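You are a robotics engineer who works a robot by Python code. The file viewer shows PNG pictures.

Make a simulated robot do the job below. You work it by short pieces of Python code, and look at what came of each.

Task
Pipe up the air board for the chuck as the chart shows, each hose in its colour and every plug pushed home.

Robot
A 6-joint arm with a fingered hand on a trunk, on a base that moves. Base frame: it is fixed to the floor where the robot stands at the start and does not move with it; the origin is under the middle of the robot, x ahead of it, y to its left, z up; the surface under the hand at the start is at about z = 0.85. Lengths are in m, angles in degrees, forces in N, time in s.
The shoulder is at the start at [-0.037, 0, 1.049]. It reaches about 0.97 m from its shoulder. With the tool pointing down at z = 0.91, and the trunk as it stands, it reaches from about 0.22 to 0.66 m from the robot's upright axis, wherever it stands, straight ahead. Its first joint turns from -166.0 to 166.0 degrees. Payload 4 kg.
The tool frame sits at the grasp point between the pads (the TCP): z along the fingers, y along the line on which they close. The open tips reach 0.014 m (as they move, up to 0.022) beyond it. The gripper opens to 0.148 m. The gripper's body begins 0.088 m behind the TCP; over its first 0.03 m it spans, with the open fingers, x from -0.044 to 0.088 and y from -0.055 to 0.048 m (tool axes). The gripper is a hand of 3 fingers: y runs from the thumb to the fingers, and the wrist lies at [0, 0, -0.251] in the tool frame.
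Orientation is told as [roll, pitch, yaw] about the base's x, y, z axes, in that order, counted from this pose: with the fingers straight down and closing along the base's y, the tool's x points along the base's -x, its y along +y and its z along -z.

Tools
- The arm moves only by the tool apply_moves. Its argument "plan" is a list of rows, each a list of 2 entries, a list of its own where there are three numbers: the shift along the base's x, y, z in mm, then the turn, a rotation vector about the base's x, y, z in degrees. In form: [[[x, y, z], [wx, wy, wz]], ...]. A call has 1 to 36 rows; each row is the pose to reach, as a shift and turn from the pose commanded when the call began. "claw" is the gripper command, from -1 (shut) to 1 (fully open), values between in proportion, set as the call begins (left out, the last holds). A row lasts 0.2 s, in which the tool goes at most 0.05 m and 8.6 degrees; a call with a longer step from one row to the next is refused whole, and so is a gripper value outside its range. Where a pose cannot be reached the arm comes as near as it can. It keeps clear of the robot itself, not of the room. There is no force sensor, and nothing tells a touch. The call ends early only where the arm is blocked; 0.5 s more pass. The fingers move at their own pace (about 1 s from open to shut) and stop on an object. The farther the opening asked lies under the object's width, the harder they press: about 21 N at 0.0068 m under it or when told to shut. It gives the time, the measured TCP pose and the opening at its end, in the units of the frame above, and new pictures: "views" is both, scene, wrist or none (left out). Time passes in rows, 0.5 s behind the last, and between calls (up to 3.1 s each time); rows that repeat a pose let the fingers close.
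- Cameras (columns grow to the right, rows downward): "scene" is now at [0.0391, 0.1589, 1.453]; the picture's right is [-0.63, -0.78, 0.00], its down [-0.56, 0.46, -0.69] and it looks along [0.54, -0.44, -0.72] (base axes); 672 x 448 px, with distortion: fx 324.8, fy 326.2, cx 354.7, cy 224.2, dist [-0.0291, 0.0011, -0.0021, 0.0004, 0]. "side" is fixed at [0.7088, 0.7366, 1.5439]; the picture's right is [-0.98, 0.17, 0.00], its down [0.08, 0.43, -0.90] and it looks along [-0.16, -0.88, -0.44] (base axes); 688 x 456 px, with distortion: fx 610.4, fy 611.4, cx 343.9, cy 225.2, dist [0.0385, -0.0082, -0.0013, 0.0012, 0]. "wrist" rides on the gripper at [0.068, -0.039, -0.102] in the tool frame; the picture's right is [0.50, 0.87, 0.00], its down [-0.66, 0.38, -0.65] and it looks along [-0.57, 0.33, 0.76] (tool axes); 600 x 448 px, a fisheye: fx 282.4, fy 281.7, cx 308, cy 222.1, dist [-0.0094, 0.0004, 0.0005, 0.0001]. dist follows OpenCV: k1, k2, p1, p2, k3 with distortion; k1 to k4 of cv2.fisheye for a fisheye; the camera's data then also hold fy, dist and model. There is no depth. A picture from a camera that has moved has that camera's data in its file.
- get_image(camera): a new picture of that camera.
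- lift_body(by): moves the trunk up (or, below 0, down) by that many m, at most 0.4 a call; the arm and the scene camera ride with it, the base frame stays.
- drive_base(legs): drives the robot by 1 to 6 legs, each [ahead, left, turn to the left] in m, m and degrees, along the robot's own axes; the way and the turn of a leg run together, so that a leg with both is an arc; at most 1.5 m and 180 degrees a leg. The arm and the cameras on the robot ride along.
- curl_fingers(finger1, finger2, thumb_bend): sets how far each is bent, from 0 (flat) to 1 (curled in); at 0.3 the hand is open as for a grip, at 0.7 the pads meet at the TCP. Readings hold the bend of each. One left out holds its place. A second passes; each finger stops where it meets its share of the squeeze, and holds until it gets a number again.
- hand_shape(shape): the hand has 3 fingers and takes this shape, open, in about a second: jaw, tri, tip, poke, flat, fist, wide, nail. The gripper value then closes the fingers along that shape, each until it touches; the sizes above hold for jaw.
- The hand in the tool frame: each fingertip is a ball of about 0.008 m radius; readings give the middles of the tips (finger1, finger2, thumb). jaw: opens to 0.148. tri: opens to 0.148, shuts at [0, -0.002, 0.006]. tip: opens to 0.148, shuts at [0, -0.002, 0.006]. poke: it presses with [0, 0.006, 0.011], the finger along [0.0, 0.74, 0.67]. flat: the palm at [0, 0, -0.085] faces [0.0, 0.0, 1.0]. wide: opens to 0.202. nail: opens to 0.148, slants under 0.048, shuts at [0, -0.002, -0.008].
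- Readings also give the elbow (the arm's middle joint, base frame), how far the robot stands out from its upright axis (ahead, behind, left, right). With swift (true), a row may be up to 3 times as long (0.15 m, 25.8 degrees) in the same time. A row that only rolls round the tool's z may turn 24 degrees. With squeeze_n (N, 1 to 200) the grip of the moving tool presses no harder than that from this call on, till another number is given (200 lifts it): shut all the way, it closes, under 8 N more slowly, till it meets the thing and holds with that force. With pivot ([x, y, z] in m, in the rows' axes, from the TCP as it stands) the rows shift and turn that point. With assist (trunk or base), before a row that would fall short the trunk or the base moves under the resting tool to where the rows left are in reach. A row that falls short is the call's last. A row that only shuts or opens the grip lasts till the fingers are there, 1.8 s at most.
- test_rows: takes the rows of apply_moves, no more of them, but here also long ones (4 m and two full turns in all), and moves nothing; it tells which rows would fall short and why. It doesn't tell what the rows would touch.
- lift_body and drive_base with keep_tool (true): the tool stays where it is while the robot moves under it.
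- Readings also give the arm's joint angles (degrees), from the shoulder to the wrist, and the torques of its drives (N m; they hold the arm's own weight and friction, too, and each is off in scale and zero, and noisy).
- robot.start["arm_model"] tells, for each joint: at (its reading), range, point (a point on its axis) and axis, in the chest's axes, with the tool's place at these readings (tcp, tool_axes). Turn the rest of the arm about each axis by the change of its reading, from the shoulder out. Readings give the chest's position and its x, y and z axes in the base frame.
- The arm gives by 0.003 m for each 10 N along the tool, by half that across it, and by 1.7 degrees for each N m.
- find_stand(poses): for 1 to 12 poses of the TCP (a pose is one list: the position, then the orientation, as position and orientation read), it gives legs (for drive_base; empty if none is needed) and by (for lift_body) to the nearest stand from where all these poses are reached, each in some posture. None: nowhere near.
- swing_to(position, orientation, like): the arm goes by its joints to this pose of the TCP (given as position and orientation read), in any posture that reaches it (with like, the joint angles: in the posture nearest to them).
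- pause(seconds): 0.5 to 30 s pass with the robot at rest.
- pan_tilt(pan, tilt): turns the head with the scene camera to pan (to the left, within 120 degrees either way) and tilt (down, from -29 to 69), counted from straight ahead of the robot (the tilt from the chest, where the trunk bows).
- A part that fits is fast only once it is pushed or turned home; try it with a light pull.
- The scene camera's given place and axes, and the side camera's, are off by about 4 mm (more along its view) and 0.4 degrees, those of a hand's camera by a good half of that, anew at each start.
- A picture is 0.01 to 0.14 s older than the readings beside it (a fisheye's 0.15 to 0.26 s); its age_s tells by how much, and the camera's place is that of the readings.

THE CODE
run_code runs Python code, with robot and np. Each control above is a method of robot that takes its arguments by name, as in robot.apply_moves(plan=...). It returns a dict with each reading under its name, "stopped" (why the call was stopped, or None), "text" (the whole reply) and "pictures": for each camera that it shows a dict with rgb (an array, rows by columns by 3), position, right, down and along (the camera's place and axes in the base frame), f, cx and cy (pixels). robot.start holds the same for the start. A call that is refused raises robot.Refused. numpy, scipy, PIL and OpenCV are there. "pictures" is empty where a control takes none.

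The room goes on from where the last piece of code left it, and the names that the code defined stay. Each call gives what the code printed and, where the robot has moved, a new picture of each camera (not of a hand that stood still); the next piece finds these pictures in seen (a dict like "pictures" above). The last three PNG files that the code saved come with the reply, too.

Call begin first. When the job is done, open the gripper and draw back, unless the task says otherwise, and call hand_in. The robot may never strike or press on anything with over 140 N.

Request:
begin()

```text
The code runs in /workdir/runs/start0.
clock: 0.0
position: [0.3296, -0.3309, 1.1552]
orientation: [-0.1, 0.0, 0.0]
opening: 0.1481
shape: jaw
bend: [0.3, 0.3, 0.3]
fingertips: [[0.0702, 0.0414, 0.0058], [-0.0709, 0.0413, 0.0064], [0.0004, -0.0816, 0.0062]]
joint angles: [48.2, 9.8, 0.0, 77.4, 7.7, 85.9, -138.3]
joint torques: [1.66, -14.54, 0.08, -6.38, -0.11, 0.04, -0.26]
elbow: [0.096, -0.073, 1.394]
trunk travel left (down, up): [-0.2, 0.117]
robot x, y, heading: [0.0019, 0.0005, 0.1]
stands out: [0.412, 0.309, 0.359, 0.422]
chest position: [-0.0659, 0.0001, 1.0545]
chest axes: [[0.9839, 0.0, -0.1789], [0.0, 1.0, 0.0], [0.1789, 0.0, 0.9839]]
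head pan, tilt: [-39.1, 46.4]
at 0 s; pictures: scene, wrist, side
```

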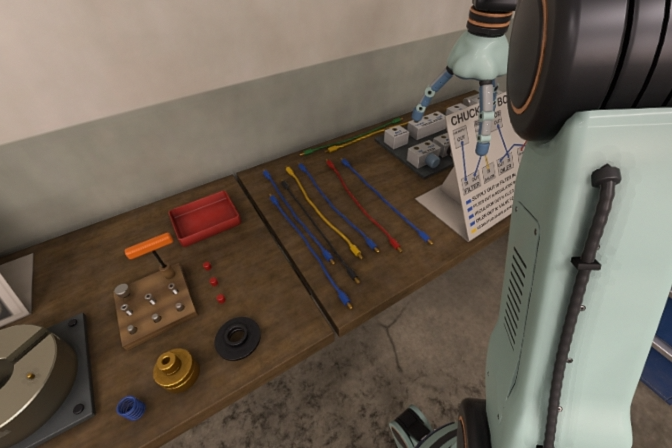

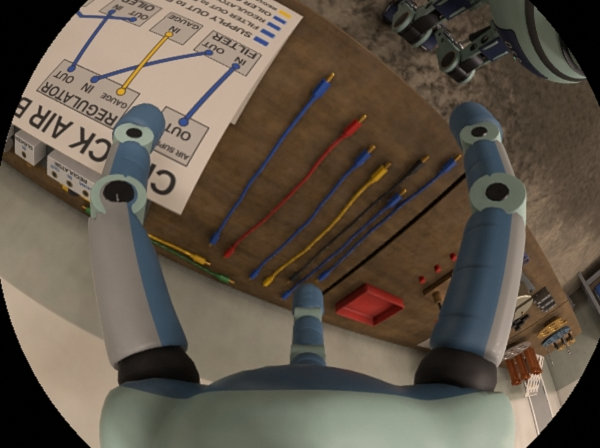

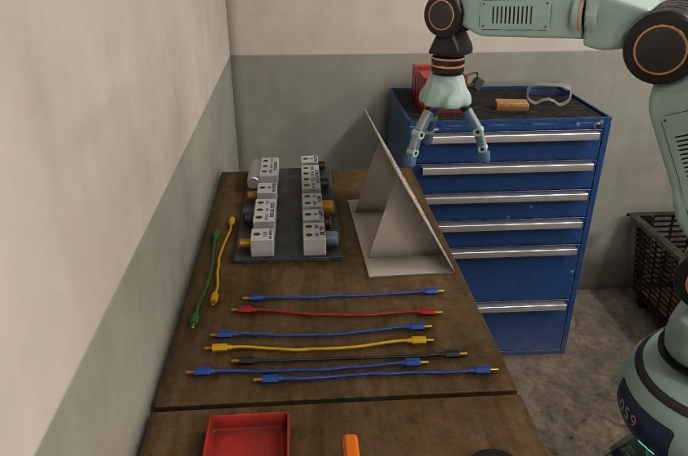

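```python
import cv2, json
from PIL import Image
print(robot.start.keys())
for k,v in robot.start.items():
    if k not in('pictures','text'): print(k,v)
for k,p in robot.start['pictures'].items():
    print(k,{a:b for a,b in p.items() if a!='rgb'})
def save(img,name,s=2,box=None):
    if box is not None:
        x0,y0,x1,y1=box; img=img[y0:y1,x0:x1]
    im=cv2.resize(img,None,fx=s,fy=s,interpolation=cv2.INTER_CUBIC)
    Image.fromarray(im).save(name)
P=robot.start['pictures']
save(P['side']['rgb'],'a.png',4,(160,130,520,420))
save(P['scene']['rgb'],'b.png',4,(240,70,540,320))
save(P['wrist']['rgb'][::-1,::-1].copy(),'c.png',3,(250,200,600,448))
```

```text
dict_keys(['stopped', 'text', 'clock', 'position', 'orientation', 'opening', 'shape', 'bend', 'fingertips', 'joint angles', 'joint torques', 'elbow', 'trunk travel left (down, up)', 'robot x, y, heading', 'stands out', 'chest position', 'chest axes', 'head pan, tilt', 'pictures', 'arm_model'])
stopped None
clock 0.0
position [0.3296, -0.3309, 1.1552]
orientation [-0.1, 0.0, 0.0]
opening 0.1481
shape jaw
bend [0.3, 0.3, 0.3]
fingertips [[0.0702, 0.0414, 0.0058], [-0.0709, 0.0413, 0.0064], [0.0004, -0.0816, 0.0062]]
joint angles [48.2, 9.8, 0.0, 77.4, 7.7, 85.9, -138.3]
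joint torques [1.66, -14.54, 0.08, -6.38, -0.11, 0.04, -0.26]
elbow [0.096, -0.073, 1.394]
trunk travel left (down, up) [-0.2, 0.117]
robot x, y, heading [0.0019, 0.0005, 0.1]
stands out [0.412, 0.309, 0.359, 0.422]
chest position [-0.0659, 0.0001, 1.0545]
chest axes [[0.9839, 0.0, -0.1789], [0.0, 1.0, 0.0], [0.1789, 0.0, 0.9839]]
head pan, tilt [-39.1, 46.4]
arm_model {'at': [48.16, 9.78, 0.0, 77.41, 7.68, 85.92, -138.25], 'range': [[-164.0, 164.0], [-84.0, 118.0], [0.0, 0.0], [2.0, 147.0], [-164.0, 164.0], [-115.0, 115.0], [-172.0, 172.0]], 'point': [[0.03, 0.0, -0.1675], [0.03, 0.0, 0.0], [0.0427, -0.0142, 0.1107], [0.0974, -0.0753, 0.3625], [0.1698, -0.1562, 0.4059], [0.3264, -0.3311, 0.4174], [0.339, -0.3311, 0.3486]], 'axis': [[0.0, 0.0, -1.0], [0.745, 0.6671, 0.0], [0.0, 0.0, 0.0], [0.745, 0.6671, 0.0], [0.6663, -0.7441, 0.0491], [0.7339, 0.666, 0.1335], [0.1791, -0.0001, -0.9838]], 'slides': [False, False, False, False, False, False, False], 'tcp': [0.3713, -0.3311, 0.1708], 'tool_axes': [[-0.9838, -0.0001, -0.1791], [-0.0001, 1.0, -0.0002], [0.1791, -0.0001, -0.9838]]}
scene {'position': array([0.0391, 0.1589, 1.453 ]), 'right': array([-0.6309, -0.7758,  0.    ]), 'down': array([-0.5618,  0.4569, -0.6897]), 'along': array([ 0.5351, -0.4351, -0.7241]), 'f': 324.8, 'cx': 354.7, 'cy': 224.2, 'fy': 326.2, 'dist': array([-0.0291,  0.0011, -0.0021,  0.0004,  0.    ]), 'model': 'radial', 'age_s': 0.019}
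wrist {'position': array([ 0.2618, -0.3709,  1.2577]), 'right': array([-0.5002,  0.8659,  0.    ]), 'down': array([0.6551, 0.3784, 0.654 ]), 'along': array([ 0.5663,  0.3272, -0.7564]), 'f': 282.4, 'cx': 308.0, 'cy': 222.1, 'fy': 281.7, 'dist': array([-0.0094,  0.0004,  0.0005,  0.0001]), 'model': 'fisheye', 'age_s': 0.221}
side {'position': array([0.7088, 0.7366, 1.5439]), 'right': array([-0.9847,  0.1744,  0.    ]), 'down': array([ 0.077 ,  0.4346, -0.8973]), 'along': array([-0.1565, -0.8836, -0.4414]), 'f': 610.4, 'cx': 343.9, 'cy': 225.2, 'fy': 611.4, 'dist': array([ 0.0385, -0.0082, -0.0013,  0.0012,  0.    ]), 'model': 'radial', 'age_s': 0.041}
at 0 s; pictures: a.png, b.png, c.png
```

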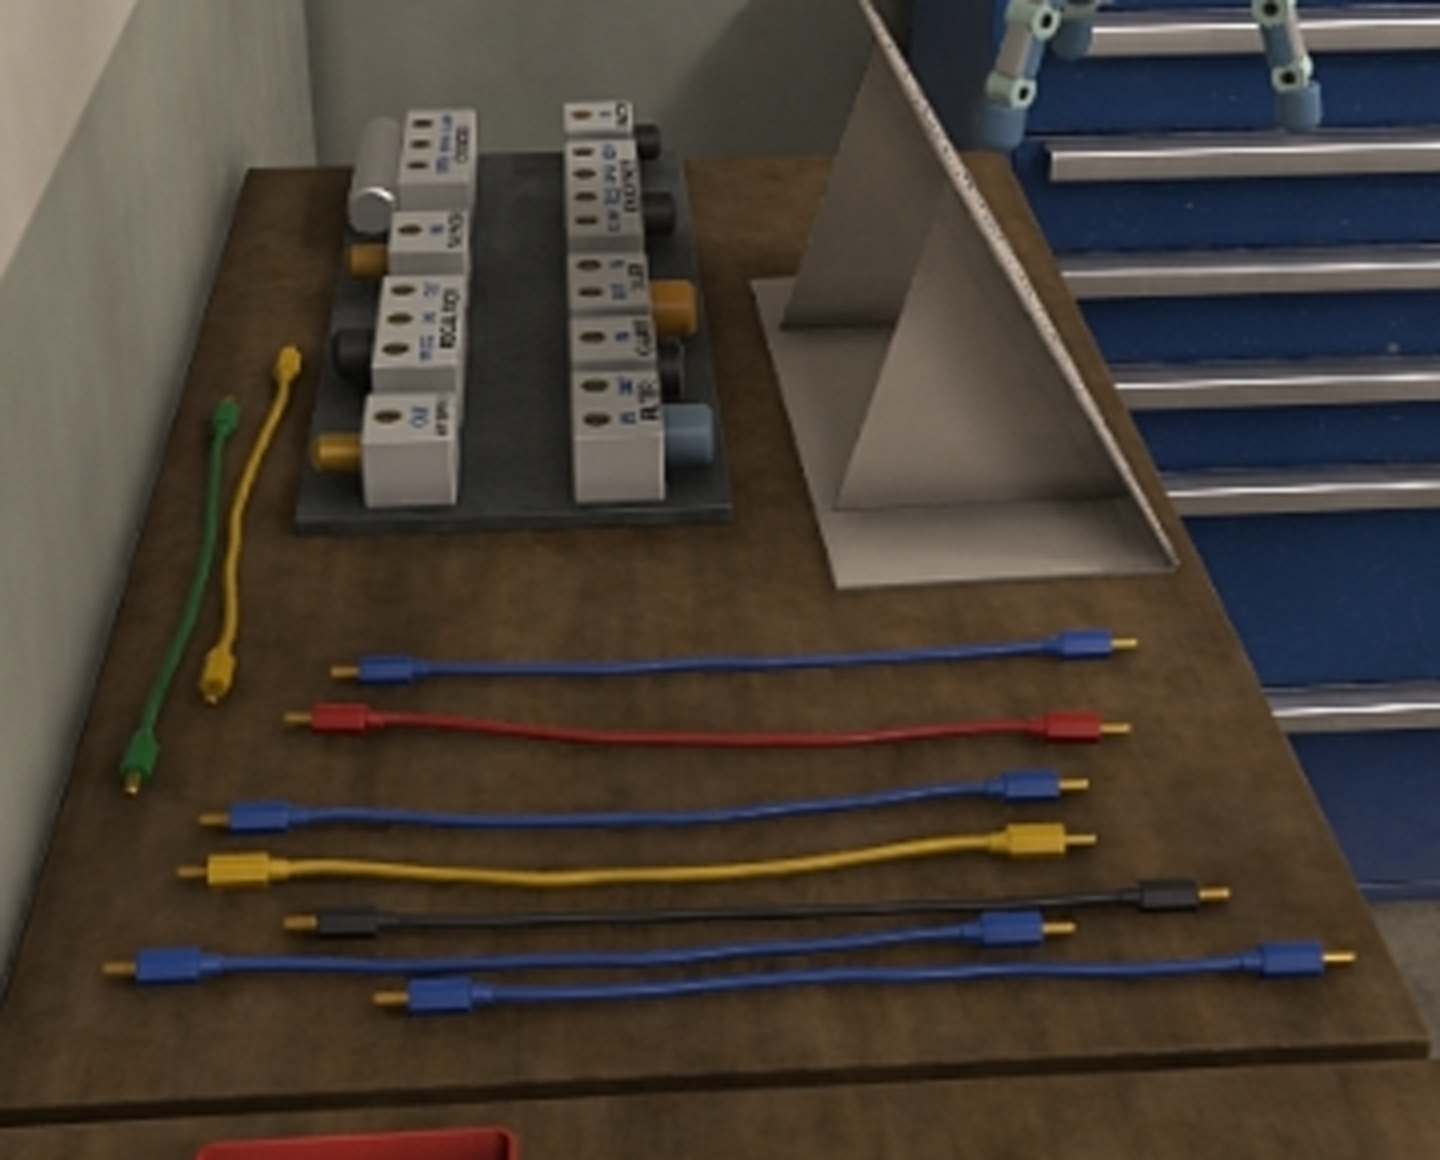

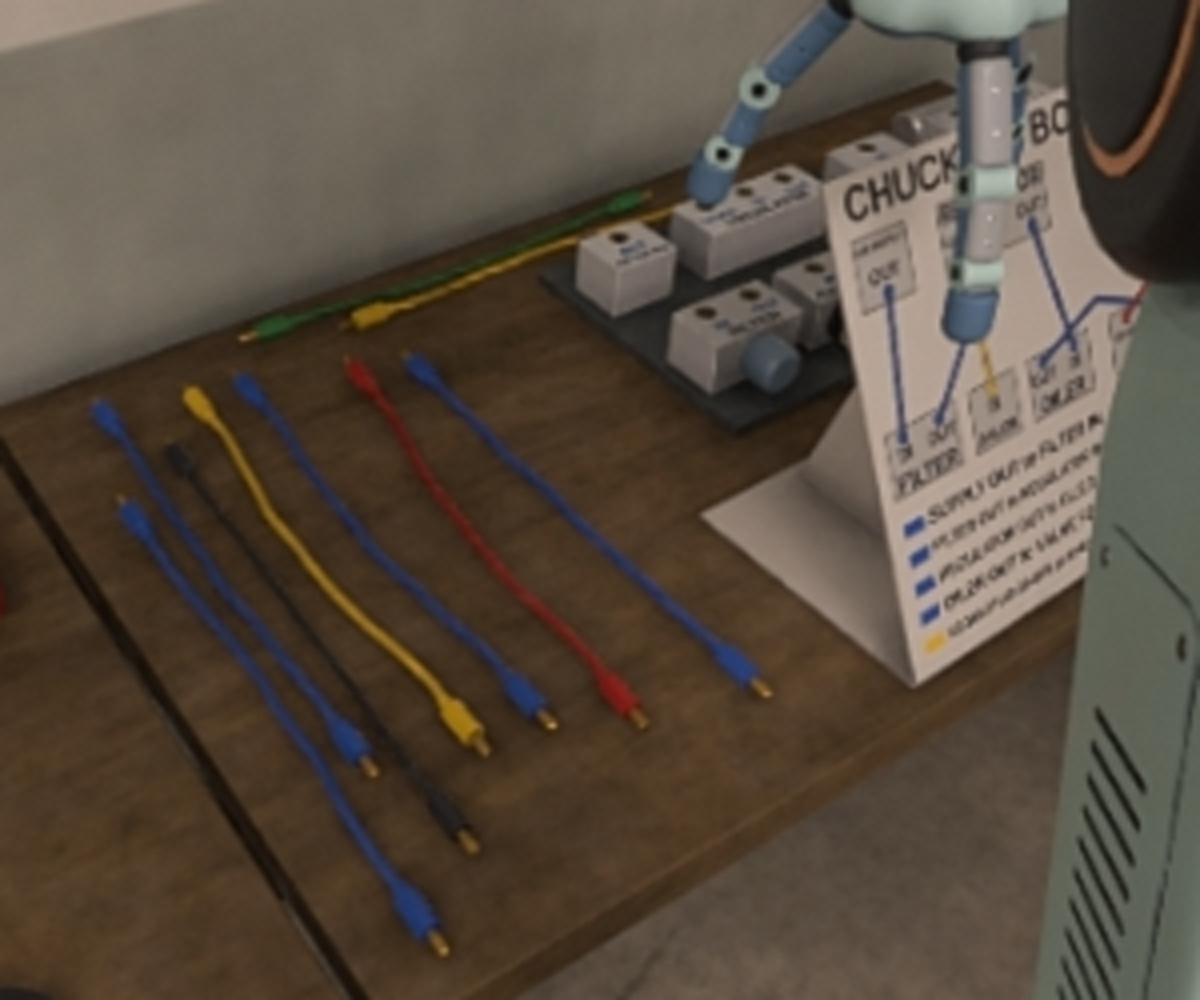

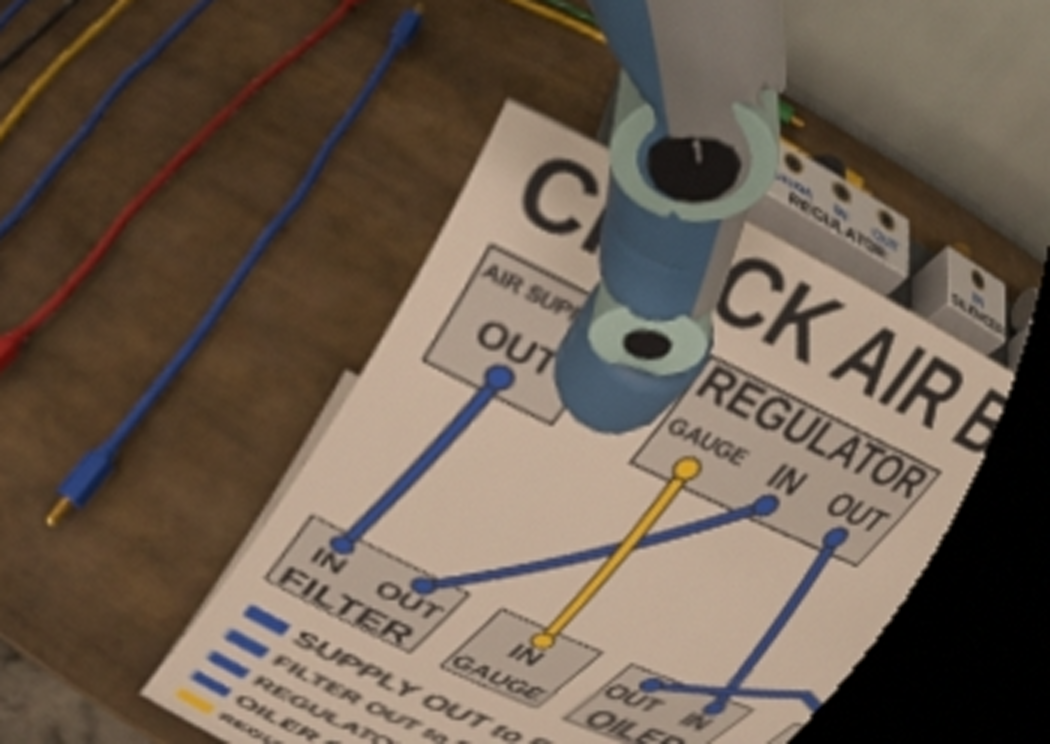

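```python
from scipy.spatial.transform import Rotation as Rot
import time
def camR(p): 
    R=np.stack([p['right'],p['down'],p['along']],1).astype(float)
    U,_,Vt=np.linalg.svd(R); return U@Vt
def camK(p): return np.array([[p['f'],0,p['cx']],[0,p.get('fy',p['f']),p['cy']],[0,0,1.]])
def rays(p,uv):
    uv=np.asarray(uv,float).reshape(-1,2)
    if p['model']=='fisheye':
        x=(uv[:,0]-p['cx'])/p['f']; y=(uv[:,1]-p['cy'])/p['fy']
        td=np.hypot(x,y)+1e-12; t=td.copy(); k=p['dist']
        for i in range(10): t=td/(1+k[0]*t**2+k[1]*t**4+k[2]*t**6+k[3]*t**8)
        d=np.stack([np.sin(t)*x/td,np.sin(t)*y/td,np.cos(t)],1)
    else:
        n=cv2.undistortPoints(uv.reshape(-1,1,2),camK(p),np.asarray(p['dist'],float)).reshape(-1,2)
        d=np.c_[n,np.ones(len(n))]; d/=np.linalg.norm(d,axis=1)[:,None]
    return d@camR(p).T
def proj(p,X):
    X=np.asarray(X,float).reshape(-1,3)
    c=(X-p['position'])@camR(p)
    k=p['dist']
    if p['model']=='fisheye':
        r=np.hypot(c[:,0],c[:,1])+1e-12; t=np.arctan2(r,c[:,2])
        td=t*(1+k[0]*t**2+k[1]*t**4+k[2]*t**6+k[3]*t**8)
        return np.stack([p['cx']+p['f']*td*c[:,0]/r,p['cy']+p['fy']*td*c[:,1]/r],1)
    x=c[:,0]/c[:,2]; y=c[:,1]/c[:,2]; r2=x*x+y*y
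    f=1+k[0]*r2+k[1]*r2**2+k[4]*r2**3
    xd=x*f+2*k[2]*x*y+k[3]*(r2+2*x*x); yd=y*f+k[2]*(r2+2*y*y)+2*k[3]*x*y
    return np.stack([p['cx']+p['f']*xd,p['cy']+p['fy']*yd],1)
def onz(p,uv,z):
    d=rays(p,uv); t=(z-p['position'][2])/d[:,2]; return p['position']+d*t[:,None]
def tri(obs):
    A=np.zeros((3,3));b=np.zeros(3);L=[]
    for p,uv in obs:
        d=rays(p,uv)[0]; M=np.eye(3)-np.outer(d,d); A+=M; b+=M@p['position']; L.append((M,p['position']))
    X=np.linalg.solve(A,b); return X,[round(float(np.linalg.norm(M@(X-o)))*1000,1) for M,o in L]
np.set_printoptions(precision=4,suppress=True,linewidth=160)
S=lambda u,v:(160+u/4-.375,130+v/4-.375)
C=lambda u,v:(240+u/4-.375,70+v/4-.375)
for n,a,b in [('blue1 near tip',S(1136,643),C(770,693)),('blue4 near tip',S(1353,957),C(444,950)),('red',S(1128,728),C(645,724)),('supply out',S(388,416),C(620,238)),('filter in',S(596,419),C(706,314)),('filter out',S(595,385),C(750,295)),('chart corner',S(1176,567),C(915,686)),('chart base',S(836,587),C(701,515)),('board corner',S(732,510),C(740,428)),('board c2',S(297,515),C(540,277)),('chart top',S(858,-20*4+0),C(822,181))]:
    print(n,tri([(P['side'],a),(P['scene'],b)]))
def ortho(p,z,x0,x1,y0,y1,res=0.001):
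    # top-down: image up=+x, right=-y
    xs=np.arange(x1,x0,-res); ys=np.arange(y1,y0,-res)
    X,Y=np.meshgrid(xs,ys,indexing='ij')
    uv=proj(p,np.stack([X.ravel(),Y.ravel(),np.full(X.size,z)],1)).astype(np.float32)
    return cv2.remap(p['rgb'],uv[:,0].reshape(X.shape),uv[:,1].reshape(X.shape),cv2.INTER_CUBIC)
save(ortho(P['side'],0.85,0.2,0.9,-0.9,0.0),'a.png',1)
```

```text
blue1 near tip (array([ 0.313 , -0.3034,  0.8557]), [2.0, 2.0])
blue4 near tip (array([ 0.3025, -0.0441,  0.8568]), [1.8, 1.8])
red (array([ 0.3428, -0.2272,  0.8571]), [2.2, 2.2])
supply out (array([ 0.6884, -0.5347,  0.9056]), [0.9, 0.9])
filter in (array([ 0.5706, -0.5105,  0.905 ]), [0.5, 0.5])
filter out (array([ 0.5659, -0.5538,  0.9058]), [0.9, 0.9])
chart corner (array([ 0.2632, -0.3809,  0.851 ]), [1.3, 1.3])
chart base (array([ 0.4541, -0.3928,  0.8509]), [1.2, 1.2])
board corner (array([ 0.4973, -0.4782,  0.857 ]), [1.7, 1.7])
board c2 (array([ 0.7429, -0.5004,  0.861 ]), [2.5, 2.5])
chart top (array([ 0.4263, -0.4029,  1.1675]), [53.2, 53.2])
at 0 s; pictures: a.png
```

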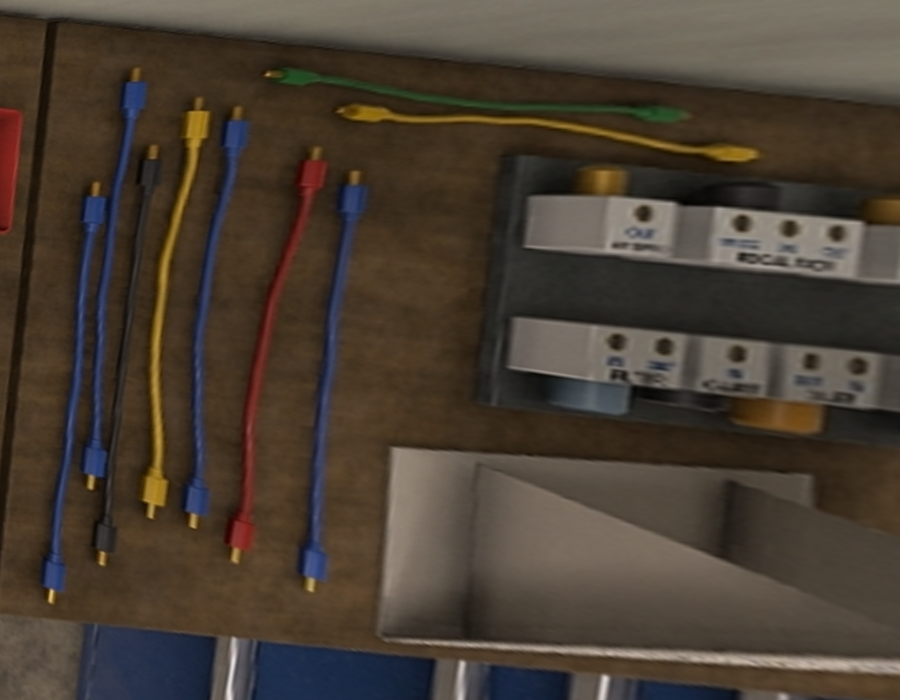

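```python
print(tri([(P['side'],(365,108)),(P['scene'],(445.3,115))]))
save(P['side']['rgb'],'a.png',4,(330,60,520,290))
r=robot.pan_tilt(pan=-85,tilt=45)
save(r['pictures']['scene']['rgb'],'b.png',1.5)
r=robot.pan_tilt(pan=0,tilt=69)
save(r['pictures']['scene']['rgb'],'c.png',1.5)
print(r['text'])
```

```text
(array([ 0.4387, -0.42  ,  1.1622]), [58.2, 58.2])
clock: 3.5
position: [0.3297, -0.3309, 1.1552]
orientation: [-0.1, 0.0, 0.0]
opening: 0.1481
shape: jaw
bend: [0.3, 0.3, 0.3]
fingertips: [[0.0702, 0.0414, 0.0058], [-0.0709, 0.0413, 0.0064], [0.0004, -0.0816, 0.0062]]
joint angles: [48.2, 9.8, 0.0, 77.4, 7.7, 85.9, -138.2]
joint torques: [1.65, -14.56, 0.11, -6.41, -0.1, 0.05, -0.25]
elbow: [0.096, -0.073, 1.394]
trunk travel left (down, up): [-0.2, 0.117]
robot x, y, heading: [0.0019, 0.0005, 0.1]
stands out: [0.412, 0.309, 0.335, 0.422]
chest position: [-0.0659, 0.0001, 1.0545]
chest axes: [[0.9839, 0.0, -0.1789], [0.0, 1.0, 0.0], [0.1789, 0.0, 0.9839]]
head pan, tilt: [-0.1, 68.7]
at 4 s; pictures: scene, wrist, side, a.png, b.png, c.png
```

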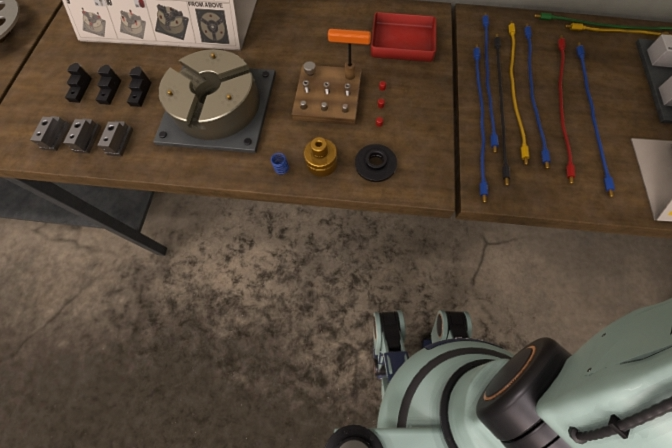

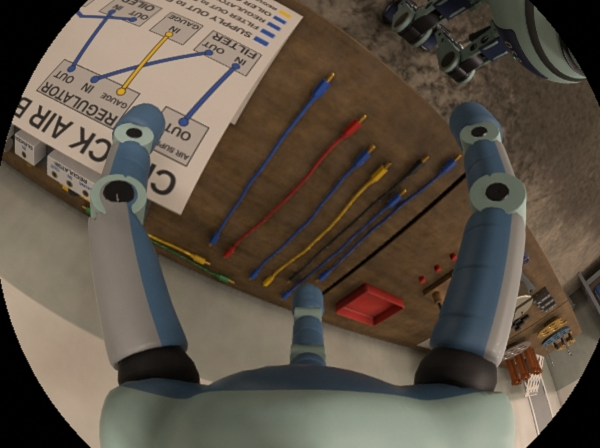

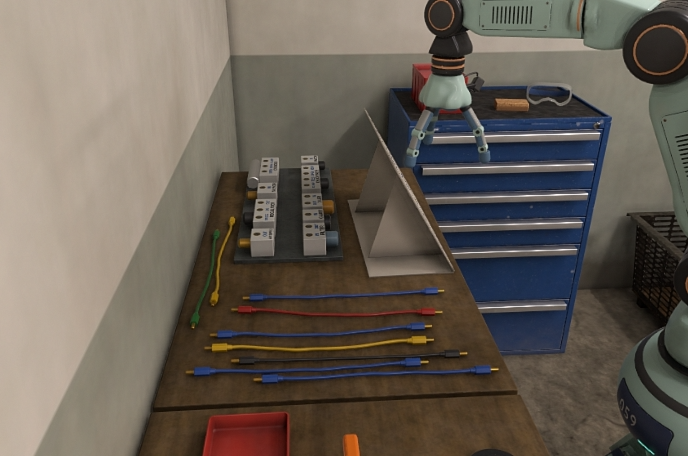

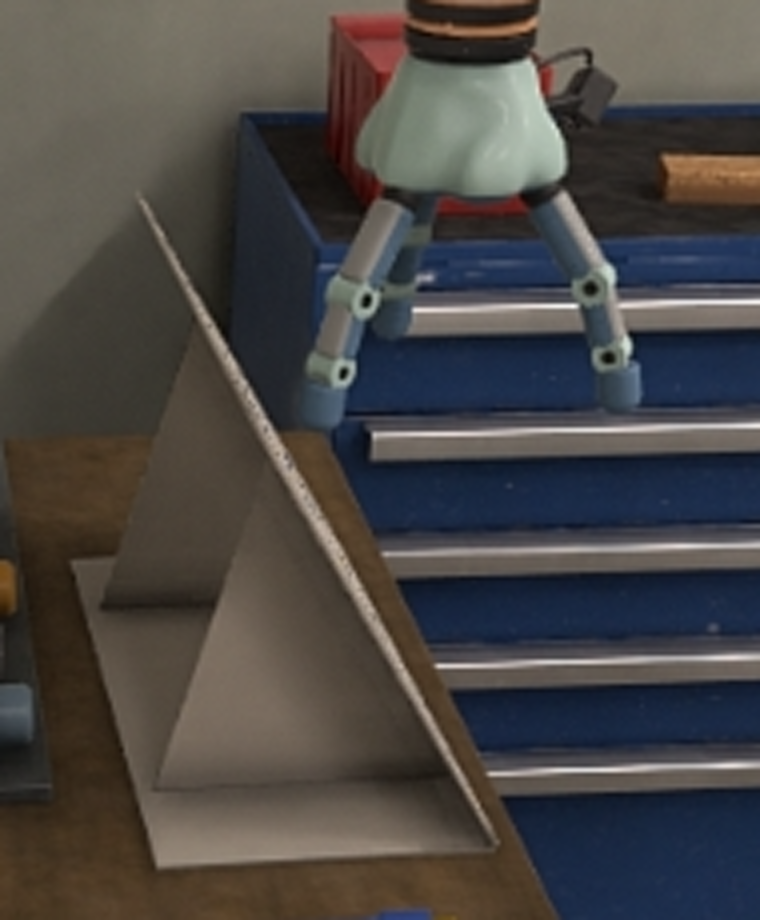

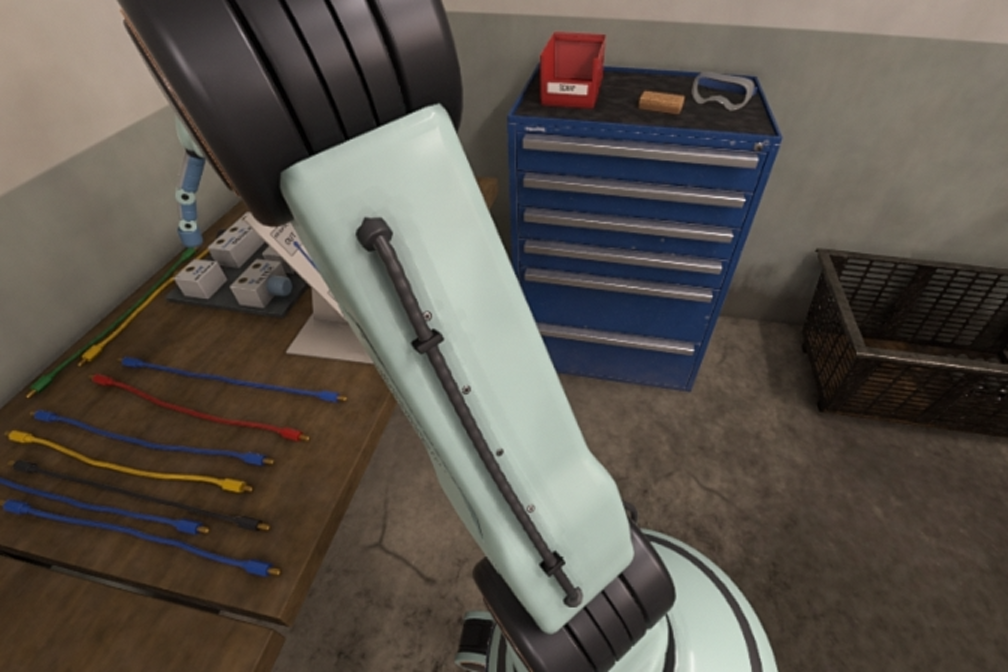

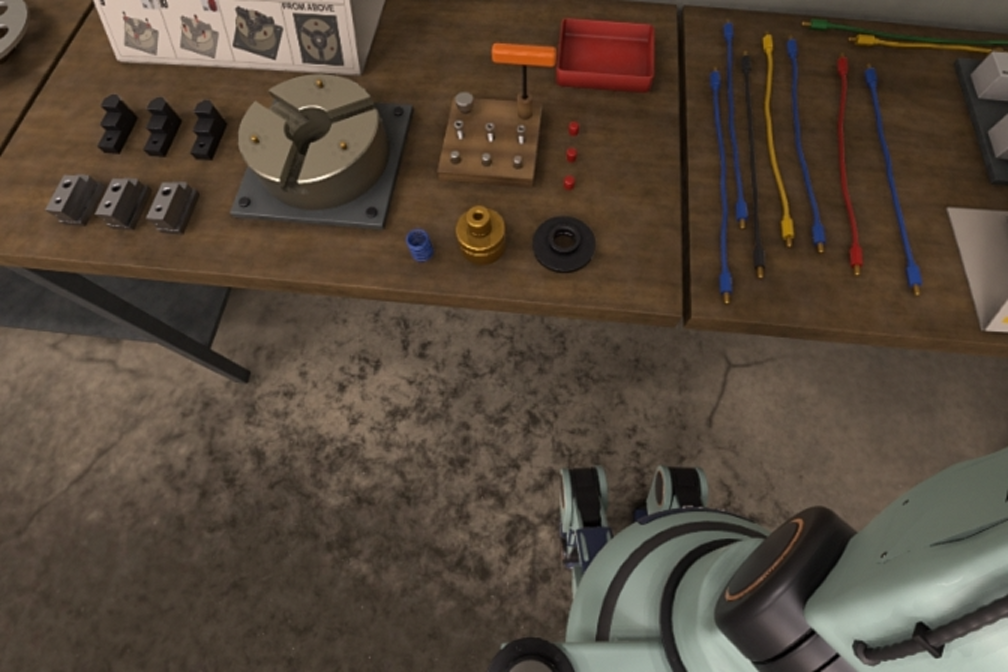

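```python
print(tri([(P['wrist'],(181,214)),(P['scene'],(445.3,115))]))
R0=np.diag([-1.,1,-1])
def o2R(o): return Rot.from_euler('xyz',o,degrees=True).as_matrix()@R0
def R2o(R): return Rot.from_matrix(R@R0.T).as_euler('xyz',degrees=True)
class St: pass
st=St(); st.r=r; st.p=np.array(robot.start['position']); st.R=o2R([0,0,0])
def brief(r):
    print('t',r['clock'],'pos',r['position'],'ori',r['orientation'],'open',r['opening'],'J',r['joint angles'],'stop',r['stopped'])
def sync(r):
    st.r=r; st.p=np.array(r['position'],float); st.R=o2R(r['orientation'])
def rowsto(way,step=0.04,ang=7.5):
    # way: list of (p,R); returns absolute poses
    out=[];p,R=st.p,st.R
    for q,Q in way:
        q=np.array(q,float); rv=Rot.from_matrix(Q@R.T).as_rotvec()
        n=int(max(1,np.ceil(np.linalg.norm(q-p)/step-1e-6),np.ceil(np.degrees(np.linalg.norm(rv))/ang-1e-6)))
        for i in range(1,n+1):
            out.append((p+(q-p)*i/n,Rot.from_rotvec(rv*i/n).as_matrix()@R))
        p,R=q,Q
    return out
def rel(poses):
    return [[((p-st.p)*1000).round(3).tolist(),Rot.from_matrix(R@st.R.T).as_rotvec(degrees=True).round(3).tolist()] for p,R in poses]
def run(poses,quiet=False,**kw):
    for i in range(0,len(poses),36):
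        ch=poses[i:i+36]
        r=robot.apply_moves(plan=rel(ch),**kw)
        st.r=r
        err=np.linalg.norm(np.array(r['position'])-ch[-1][0]); ea=np.degrees(Rot.from_matrix(o2R(r['orientation'])@ch[-1][1].T).magnitude())
        if r['stopped'] or 'short' in r['text']:
            print('!!',r['text']); sync(r); raise RuntimeError('stopped')
        st.p,st.R=ch[-1][0].copy(),ch[-1][1].copy()
    if not quiet: brief(r); print('   err mm',((np.array(r['position'])-st.p)*1000).round(1),'deg',round(ea,2))
    return r
def go(p=None,R=None,step=0.04,ang=7.5,**kw):
    p=st.p if p is None else p; R=st.R if R is None else R
    if np.shape(R)==(3,): R=o2R(R)
    return run(rowsto([(p,R)],step,ang),**kw)
def test(way):
    way=[(np.array(p,float),o2R(R) if np.shape(R)==(3,) else R) for p,R in way]
    r=robot.test_rows(plan=rel(way)); print(r['text']); return r
test([([0.3,-0.33,1.22],[0,0,0]),([0.17,-0.62,1.2],[0,0,-30])])
```

```text
(array([ 0.4098, -0.39  ,  1.1156]), [2.7, 2.7])
would fall short: row 2 (row 2: joint 5 at its end (1 is at the shoulder); short by 0.075 m and 7.0 degrees; the last pose is in reach with the trunk moved by 0.1 m; with assist the robot looks for a place from which the rows are in reach)
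fingertips at the last pose, as now bent (base frame): [[0.129, -0.549, 1.194], [0.252, -0.62, 1.194], [0.129, -0.691, 1.194]]
at 4 s; pictures: scene, wrist, side
```

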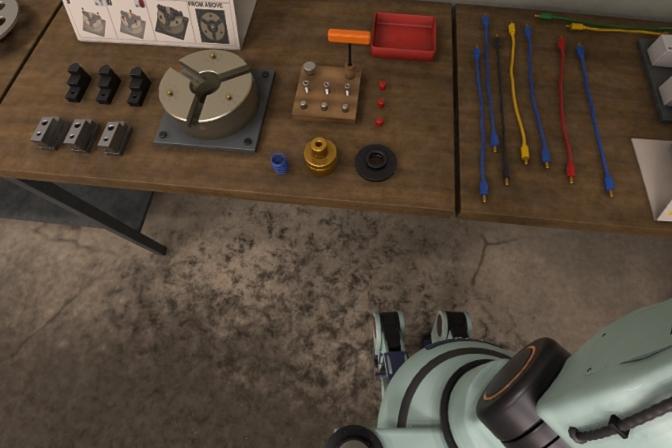

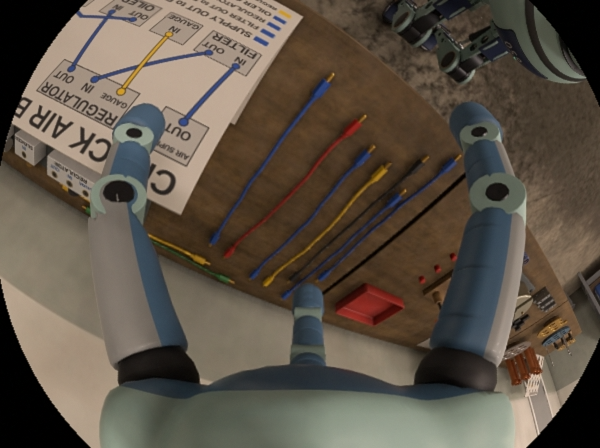

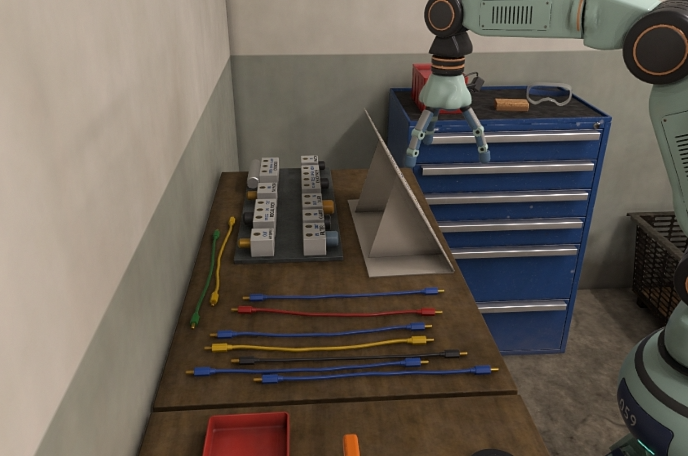

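```python
print(onz(P['side'],[(565,353),(505,353)],0))
print(onz(P['side'],[(517,390),(367,168),(222,172),(152,408)],0.85))
r=robot.lift_body(by=0.1); sync(r); print(r['text'])
```

```text
[[-0.5073 -1.0596  0.    ]
 [-0.2719 -1.0996  0.    ]]
[[ 0.2883  0.0063  0.85  ]
 [ 0.3188 -1.0444  0.85  ]
 [ 0.7722 -1.0886  0.85  ]
 [ 0.8798 -0.0556  0.85  ]]
clock: 5.3
position: [0.3275, -0.3307, 1.2549]
orientation: [0.0, 0.0, 0.0]
opening: 0.1481
shape: jaw
bend: [0.3, 0.3, 0.3]
fingertips: [[0.0702, 0.0414, 0.0058], [-0.0709, 0.0413, 0.0064], [0.0004, -0.0816, 0.0062]]
joint angles: [47.2, 10.4, 0.0, 82.0, 4.2, 83.8, -137.5]
joint torques: [1.05, -13.64, 0.1, -6.64, -0.03, 0.08, -0.29]
elbow: [0.0938, -0.0731, 1.5016]
trunk travel left (down, up): [-0.3, 0.017]
robot x, y, heading: [0.002, 0.0005, 0.1]
stands out: [0.411, 0.26, 0.334, 0.422]
chest position: [-0.0465, 0.0001, 1.1553]
chest axes: [[0.9951, 0.0, -0.0984], [0.0, 1.0, 0.0001], [0.0984, -0.0001, 0.9951]]
head pan, tilt: [-0.1, 68.8]
at 5 s; pictures: scene, wrist, side
```

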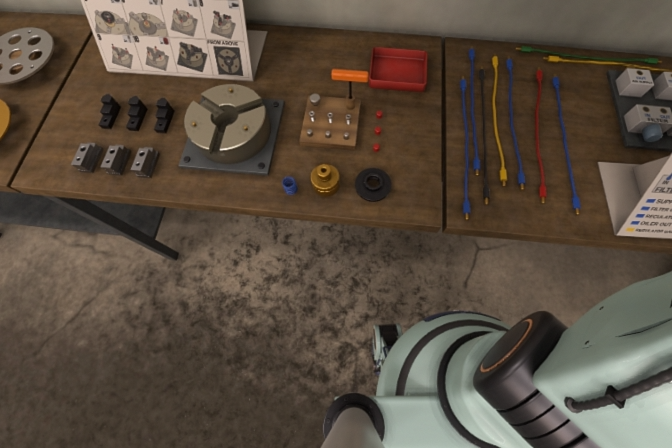

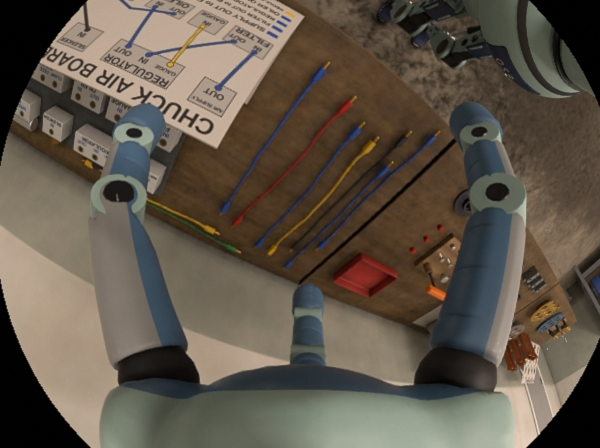

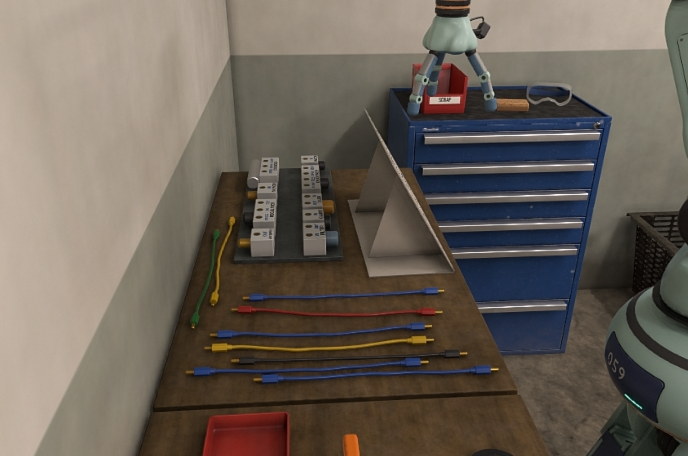

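```python
r=robot.drive_base(legs=[[-0.05,-0.48,0]]); sync(r); print(r['text'])
r=robot.pan_tilt(pan=-30,tilt=45)
save(r['pictures']['scene']['rgb'],'b.png',2)
```

```text
clock: 10.2
position: [0.2794, -0.8112, 1.2555]
orientation: [-0.1, -0.1, 0.1]
opening: 0.1481
shape: jaw
bend: [0.3, 0.3, 0.3]
fingertips: [[0.0702, 0.0414, 0.0058], [-0.0709, 0.0413, 0.0064], [0.0004, -0.0816, 0.0062]]
joint angles: [47.2, 10.4, 0.0, 81.9, 4.3, 83.9, -137.5]
joint torques: [1.1, -14.04, 0.02, -6.27, -0.12, -0.02, -0.25]
elbow: [0.0414, -0.5558, 1.5021]
trunk travel left (down, up): [-0.3, 0.017]
robot x, y, heading: [-0.0516, -0.4797, -0.1]
stands out: [0.412, 0.26, 0.335, 0.422]
chest position: [-0.0953, -0.4797, 1.1552]
chest axes: [[0.9951, 0.0007, -0.0991], [-0.0008, 1.0, -0.0002], [0.0991, 0.0003, 0.9951]]
head pan, tilt: [-0.1, 68.8]
at 12 s; pictures: scene, wrist, side, b.png
```

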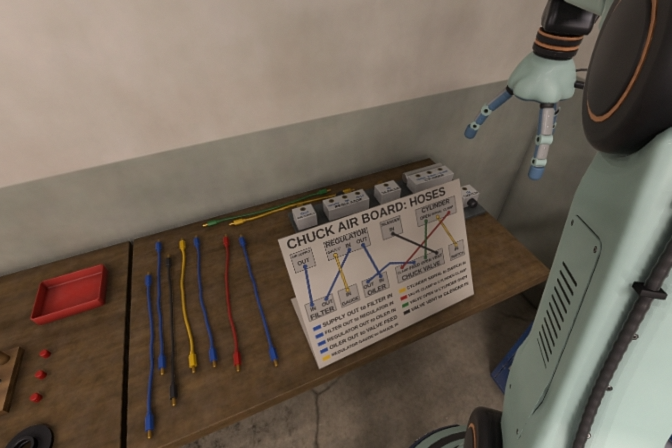

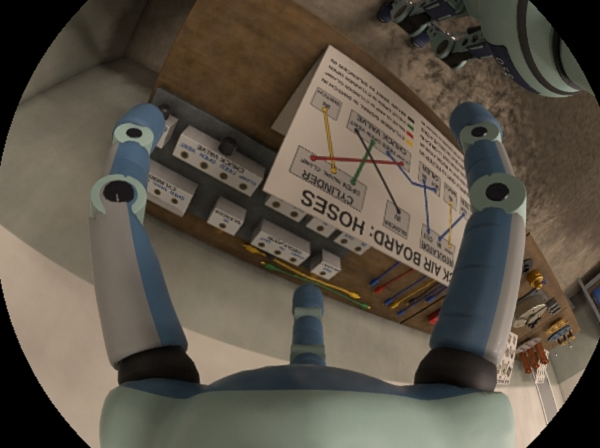

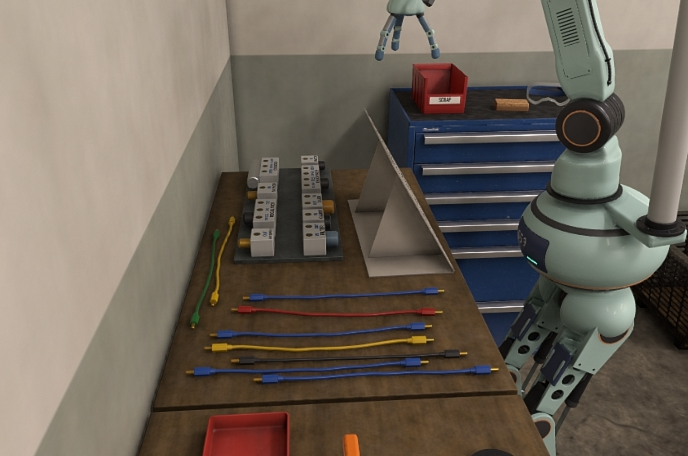

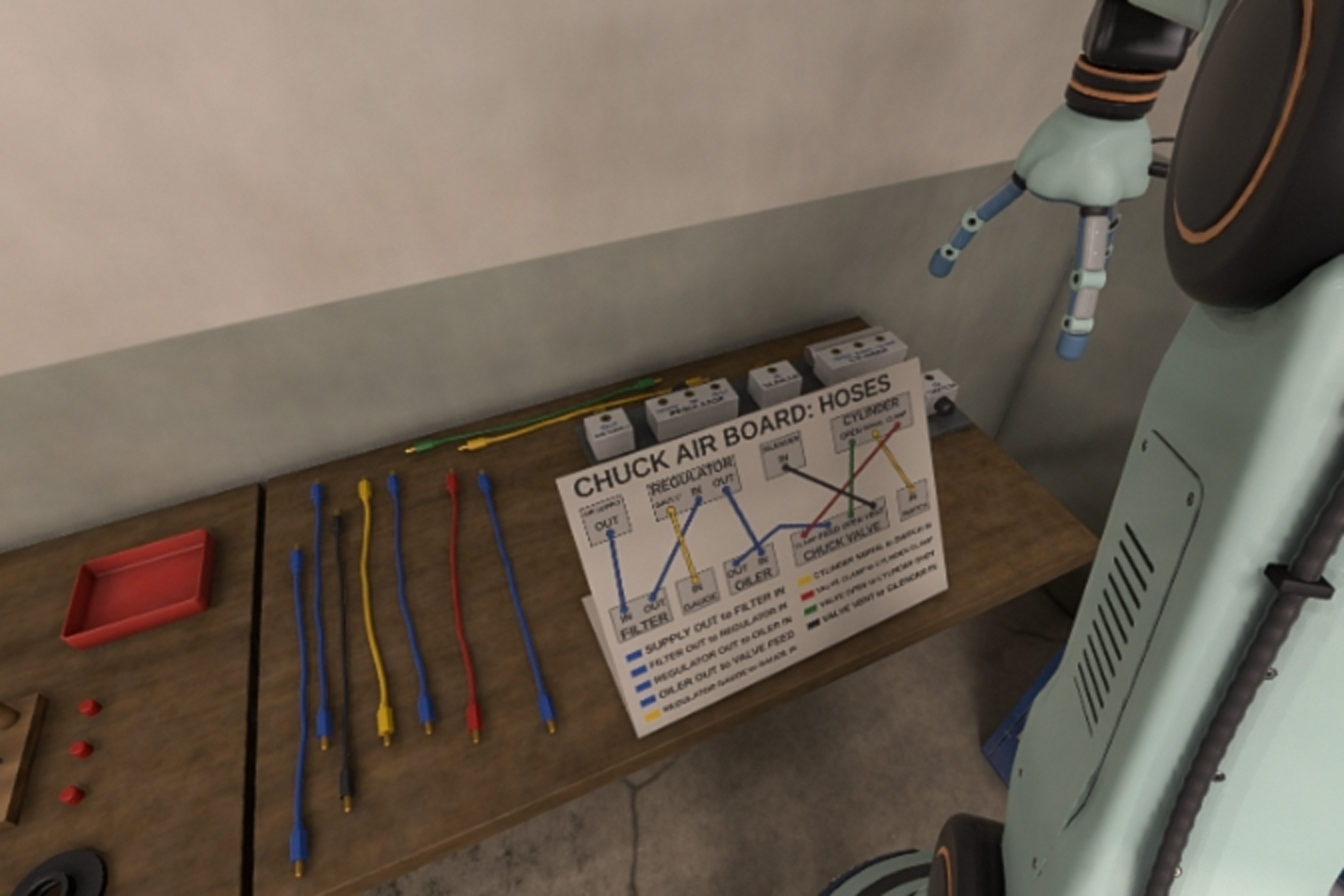

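```python
sc=seen['scene']; wr=seen['wrist']
print('TR',tri([(sc,(459,179)),(wr,(264,190))]), 'BR',tri([(sc,(473.5,294)),(wr,(330,45))]))
test([([0.26,-0.72,1.22],[0,0,-20]),([0.25,-0.70,1.12],[0,0,-30])])
go([0.26,-0.72,1.22],[0,0,-20]); r=go([0.25,-0.70,1.13],[0,0,-30],views='wrist')
def chartview(p,res=0.0004):
    BL=np.array([0.2632,-0.3809,0.851]);TL=np.array([0.4098,-0.39,1.1156]);u=np.array([-0.095,-0.9955,0]);v=(BL-TL)/np.linalg.norm(BL-TL)
    a,b=np.meshgrid(np.arange(-0.02,0.46,res),np.arange(-0.02,0.33,res))
    X=TL+a[...,None]*u+b[...,None]*v
    uv=proj(p,X.reshape(-1,3)).astype(np.float32)
    return cv2.remap(p['rgb'],uv[:,0].reshape(a.shape),uv[:,1].reshape(a.shape),cv2.INTER_CUBIC)
save(chartview(r['pictures']['wrist']),'a.png',1)
```

```text
TR (array([ 0.3801, -0.8065,  1.1146]), [1.4, 1.4]) BR (array([ 0.2304, -0.7968,  0.8582]), [2.1, 2.1])
every row is in reach
fingertips at the last pose, as now bent (base frame): [[0.209, -0.629, 1.114], [0.332, -0.7, 1.114], [0.209, -0.771, 1.114]]
t 12.6 pos [0.2606, -0.7211, 1.2213] ori [0.2, 0.1, -20.0] open 0.1481 J [39.7, -0.9, 0.0, 101.4, 3.8, 75.3, -110.4] stop None
   err mm [ 0.6 -1.1  1.3] deg 0.22
t 13.7 pos [0.2505, -0.7018, 1.1301] ori [0.0, 0.2, -30.1] open 0.1481 J [37.3, -0.1, 0.0, 115.9, 4.1, 59.8, -99.3] stop None
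   err mm [ 0.5 -1.8  0.1] deg 0.22
at 14 s; pictures: scene, wrist, side, a.png
```

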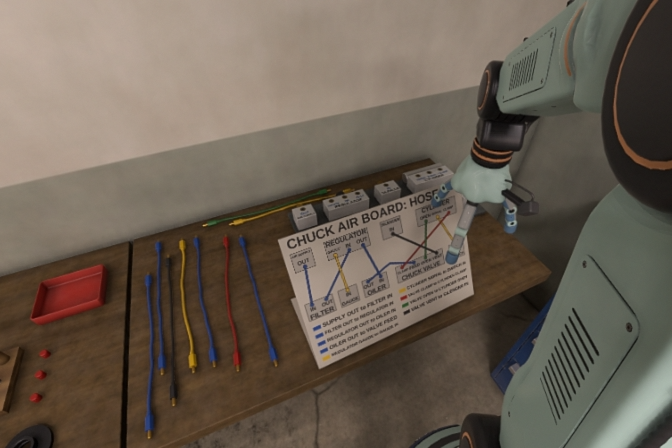

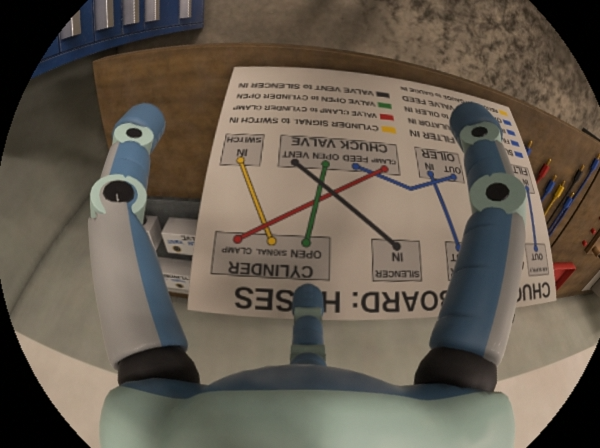

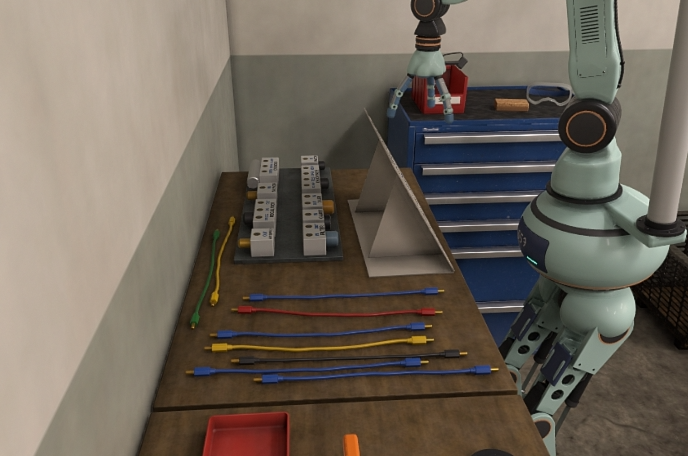

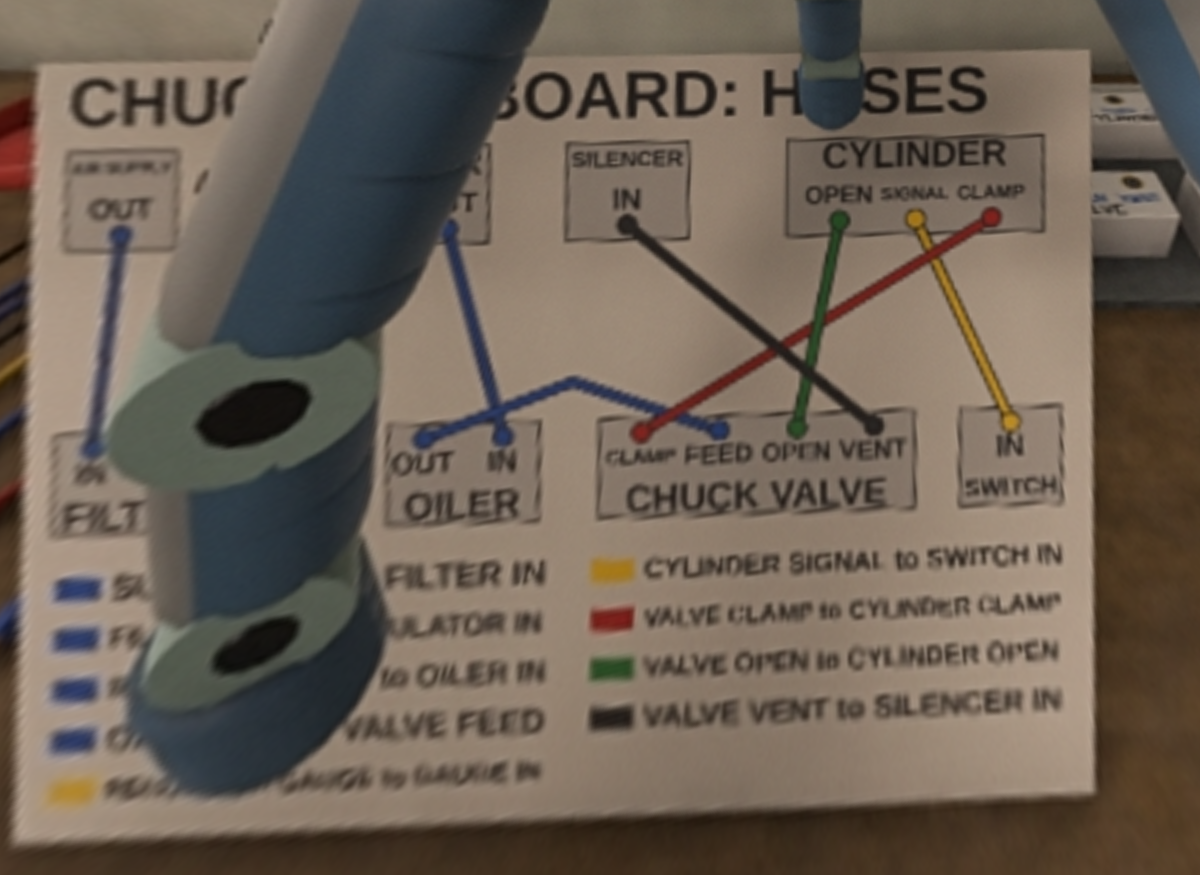

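```python
sd=seen['side']
def ony(p,uv,y):
    d=rays(p,uv); t=(y-p['position'][1])/d[:,1]; return p['position']+d*t[:,None]
print(ony(sd,[(518,232),(530,200),(557,160),(555,125),(505,355),(520,318)],-0.48))
save(sd['rgb'],'a.png',3,(400,0,688,456))
AM=robot.start['arm_model']
JP=np.array(AM['point']);JA=np.array(AM['axis']);JAT=np.array(AM['at']);JR=np.array(AM['range'])
def fk(q,cp,cR):
    R=np.eye(3);t=np.zeros(3);pts=[]
    for i in range(7):
        pts.append(R@JP[i]+t)
        if i==2: continue
        Ri=Rot.from_rotvec(JA[i]/np.linalg.norm(JA[i])*np.radians(q[i]-JAT[i])).as_matrix()
        t=R@(JP[i]-Ri@JP[i])+t; R=R@Ri
    p=R@np.array(AM['tcp'])+t; Rt=R@np.array(AM['tool_axes']).T
    return cp+cR@p, cR@Rt, cp+np.array(pts)@cR.T
def chest(r): return np.array(r['chest position']),np.array(r['chest axes']).T
p,R,pts=fk(r['joint angles'],*chest(r)); print(p,R2o(R),r['position'],r['elbow']);print(pts)
```

```text
[[ 0.07   -0.48    0.8815]
 [ 0.0514 -0.48    0.9636]
 [ 0.0002 -0.48    1.059 ]
 [ 0.0189 -0.48    1.142 ]
 [ 0.0582 -0.48    0.5143]
 [ 0.0312 -0.48    0.6294]]
[ 0.2496 -0.7006  1.1297] [  0.1079   0.0626 -29.8866] [0.2505, -0.7018, 1.1301] [0.0021, -0.5049, 1.5221]
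[[-0.0818 -0.4802  0.9855]
 [-0.0651 -0.4802  1.1522]
 [-0.0542 -0.48    1.264 ]
 [ 0.0016 -0.5028  1.5219]
 [ 0.0922 -0.5731  1.4989]
 [ 0.2496 -0.7012  1.3804]
 [ 0.2497 -0.701   1.3104]]
at 14 s; pictures: a.png
```

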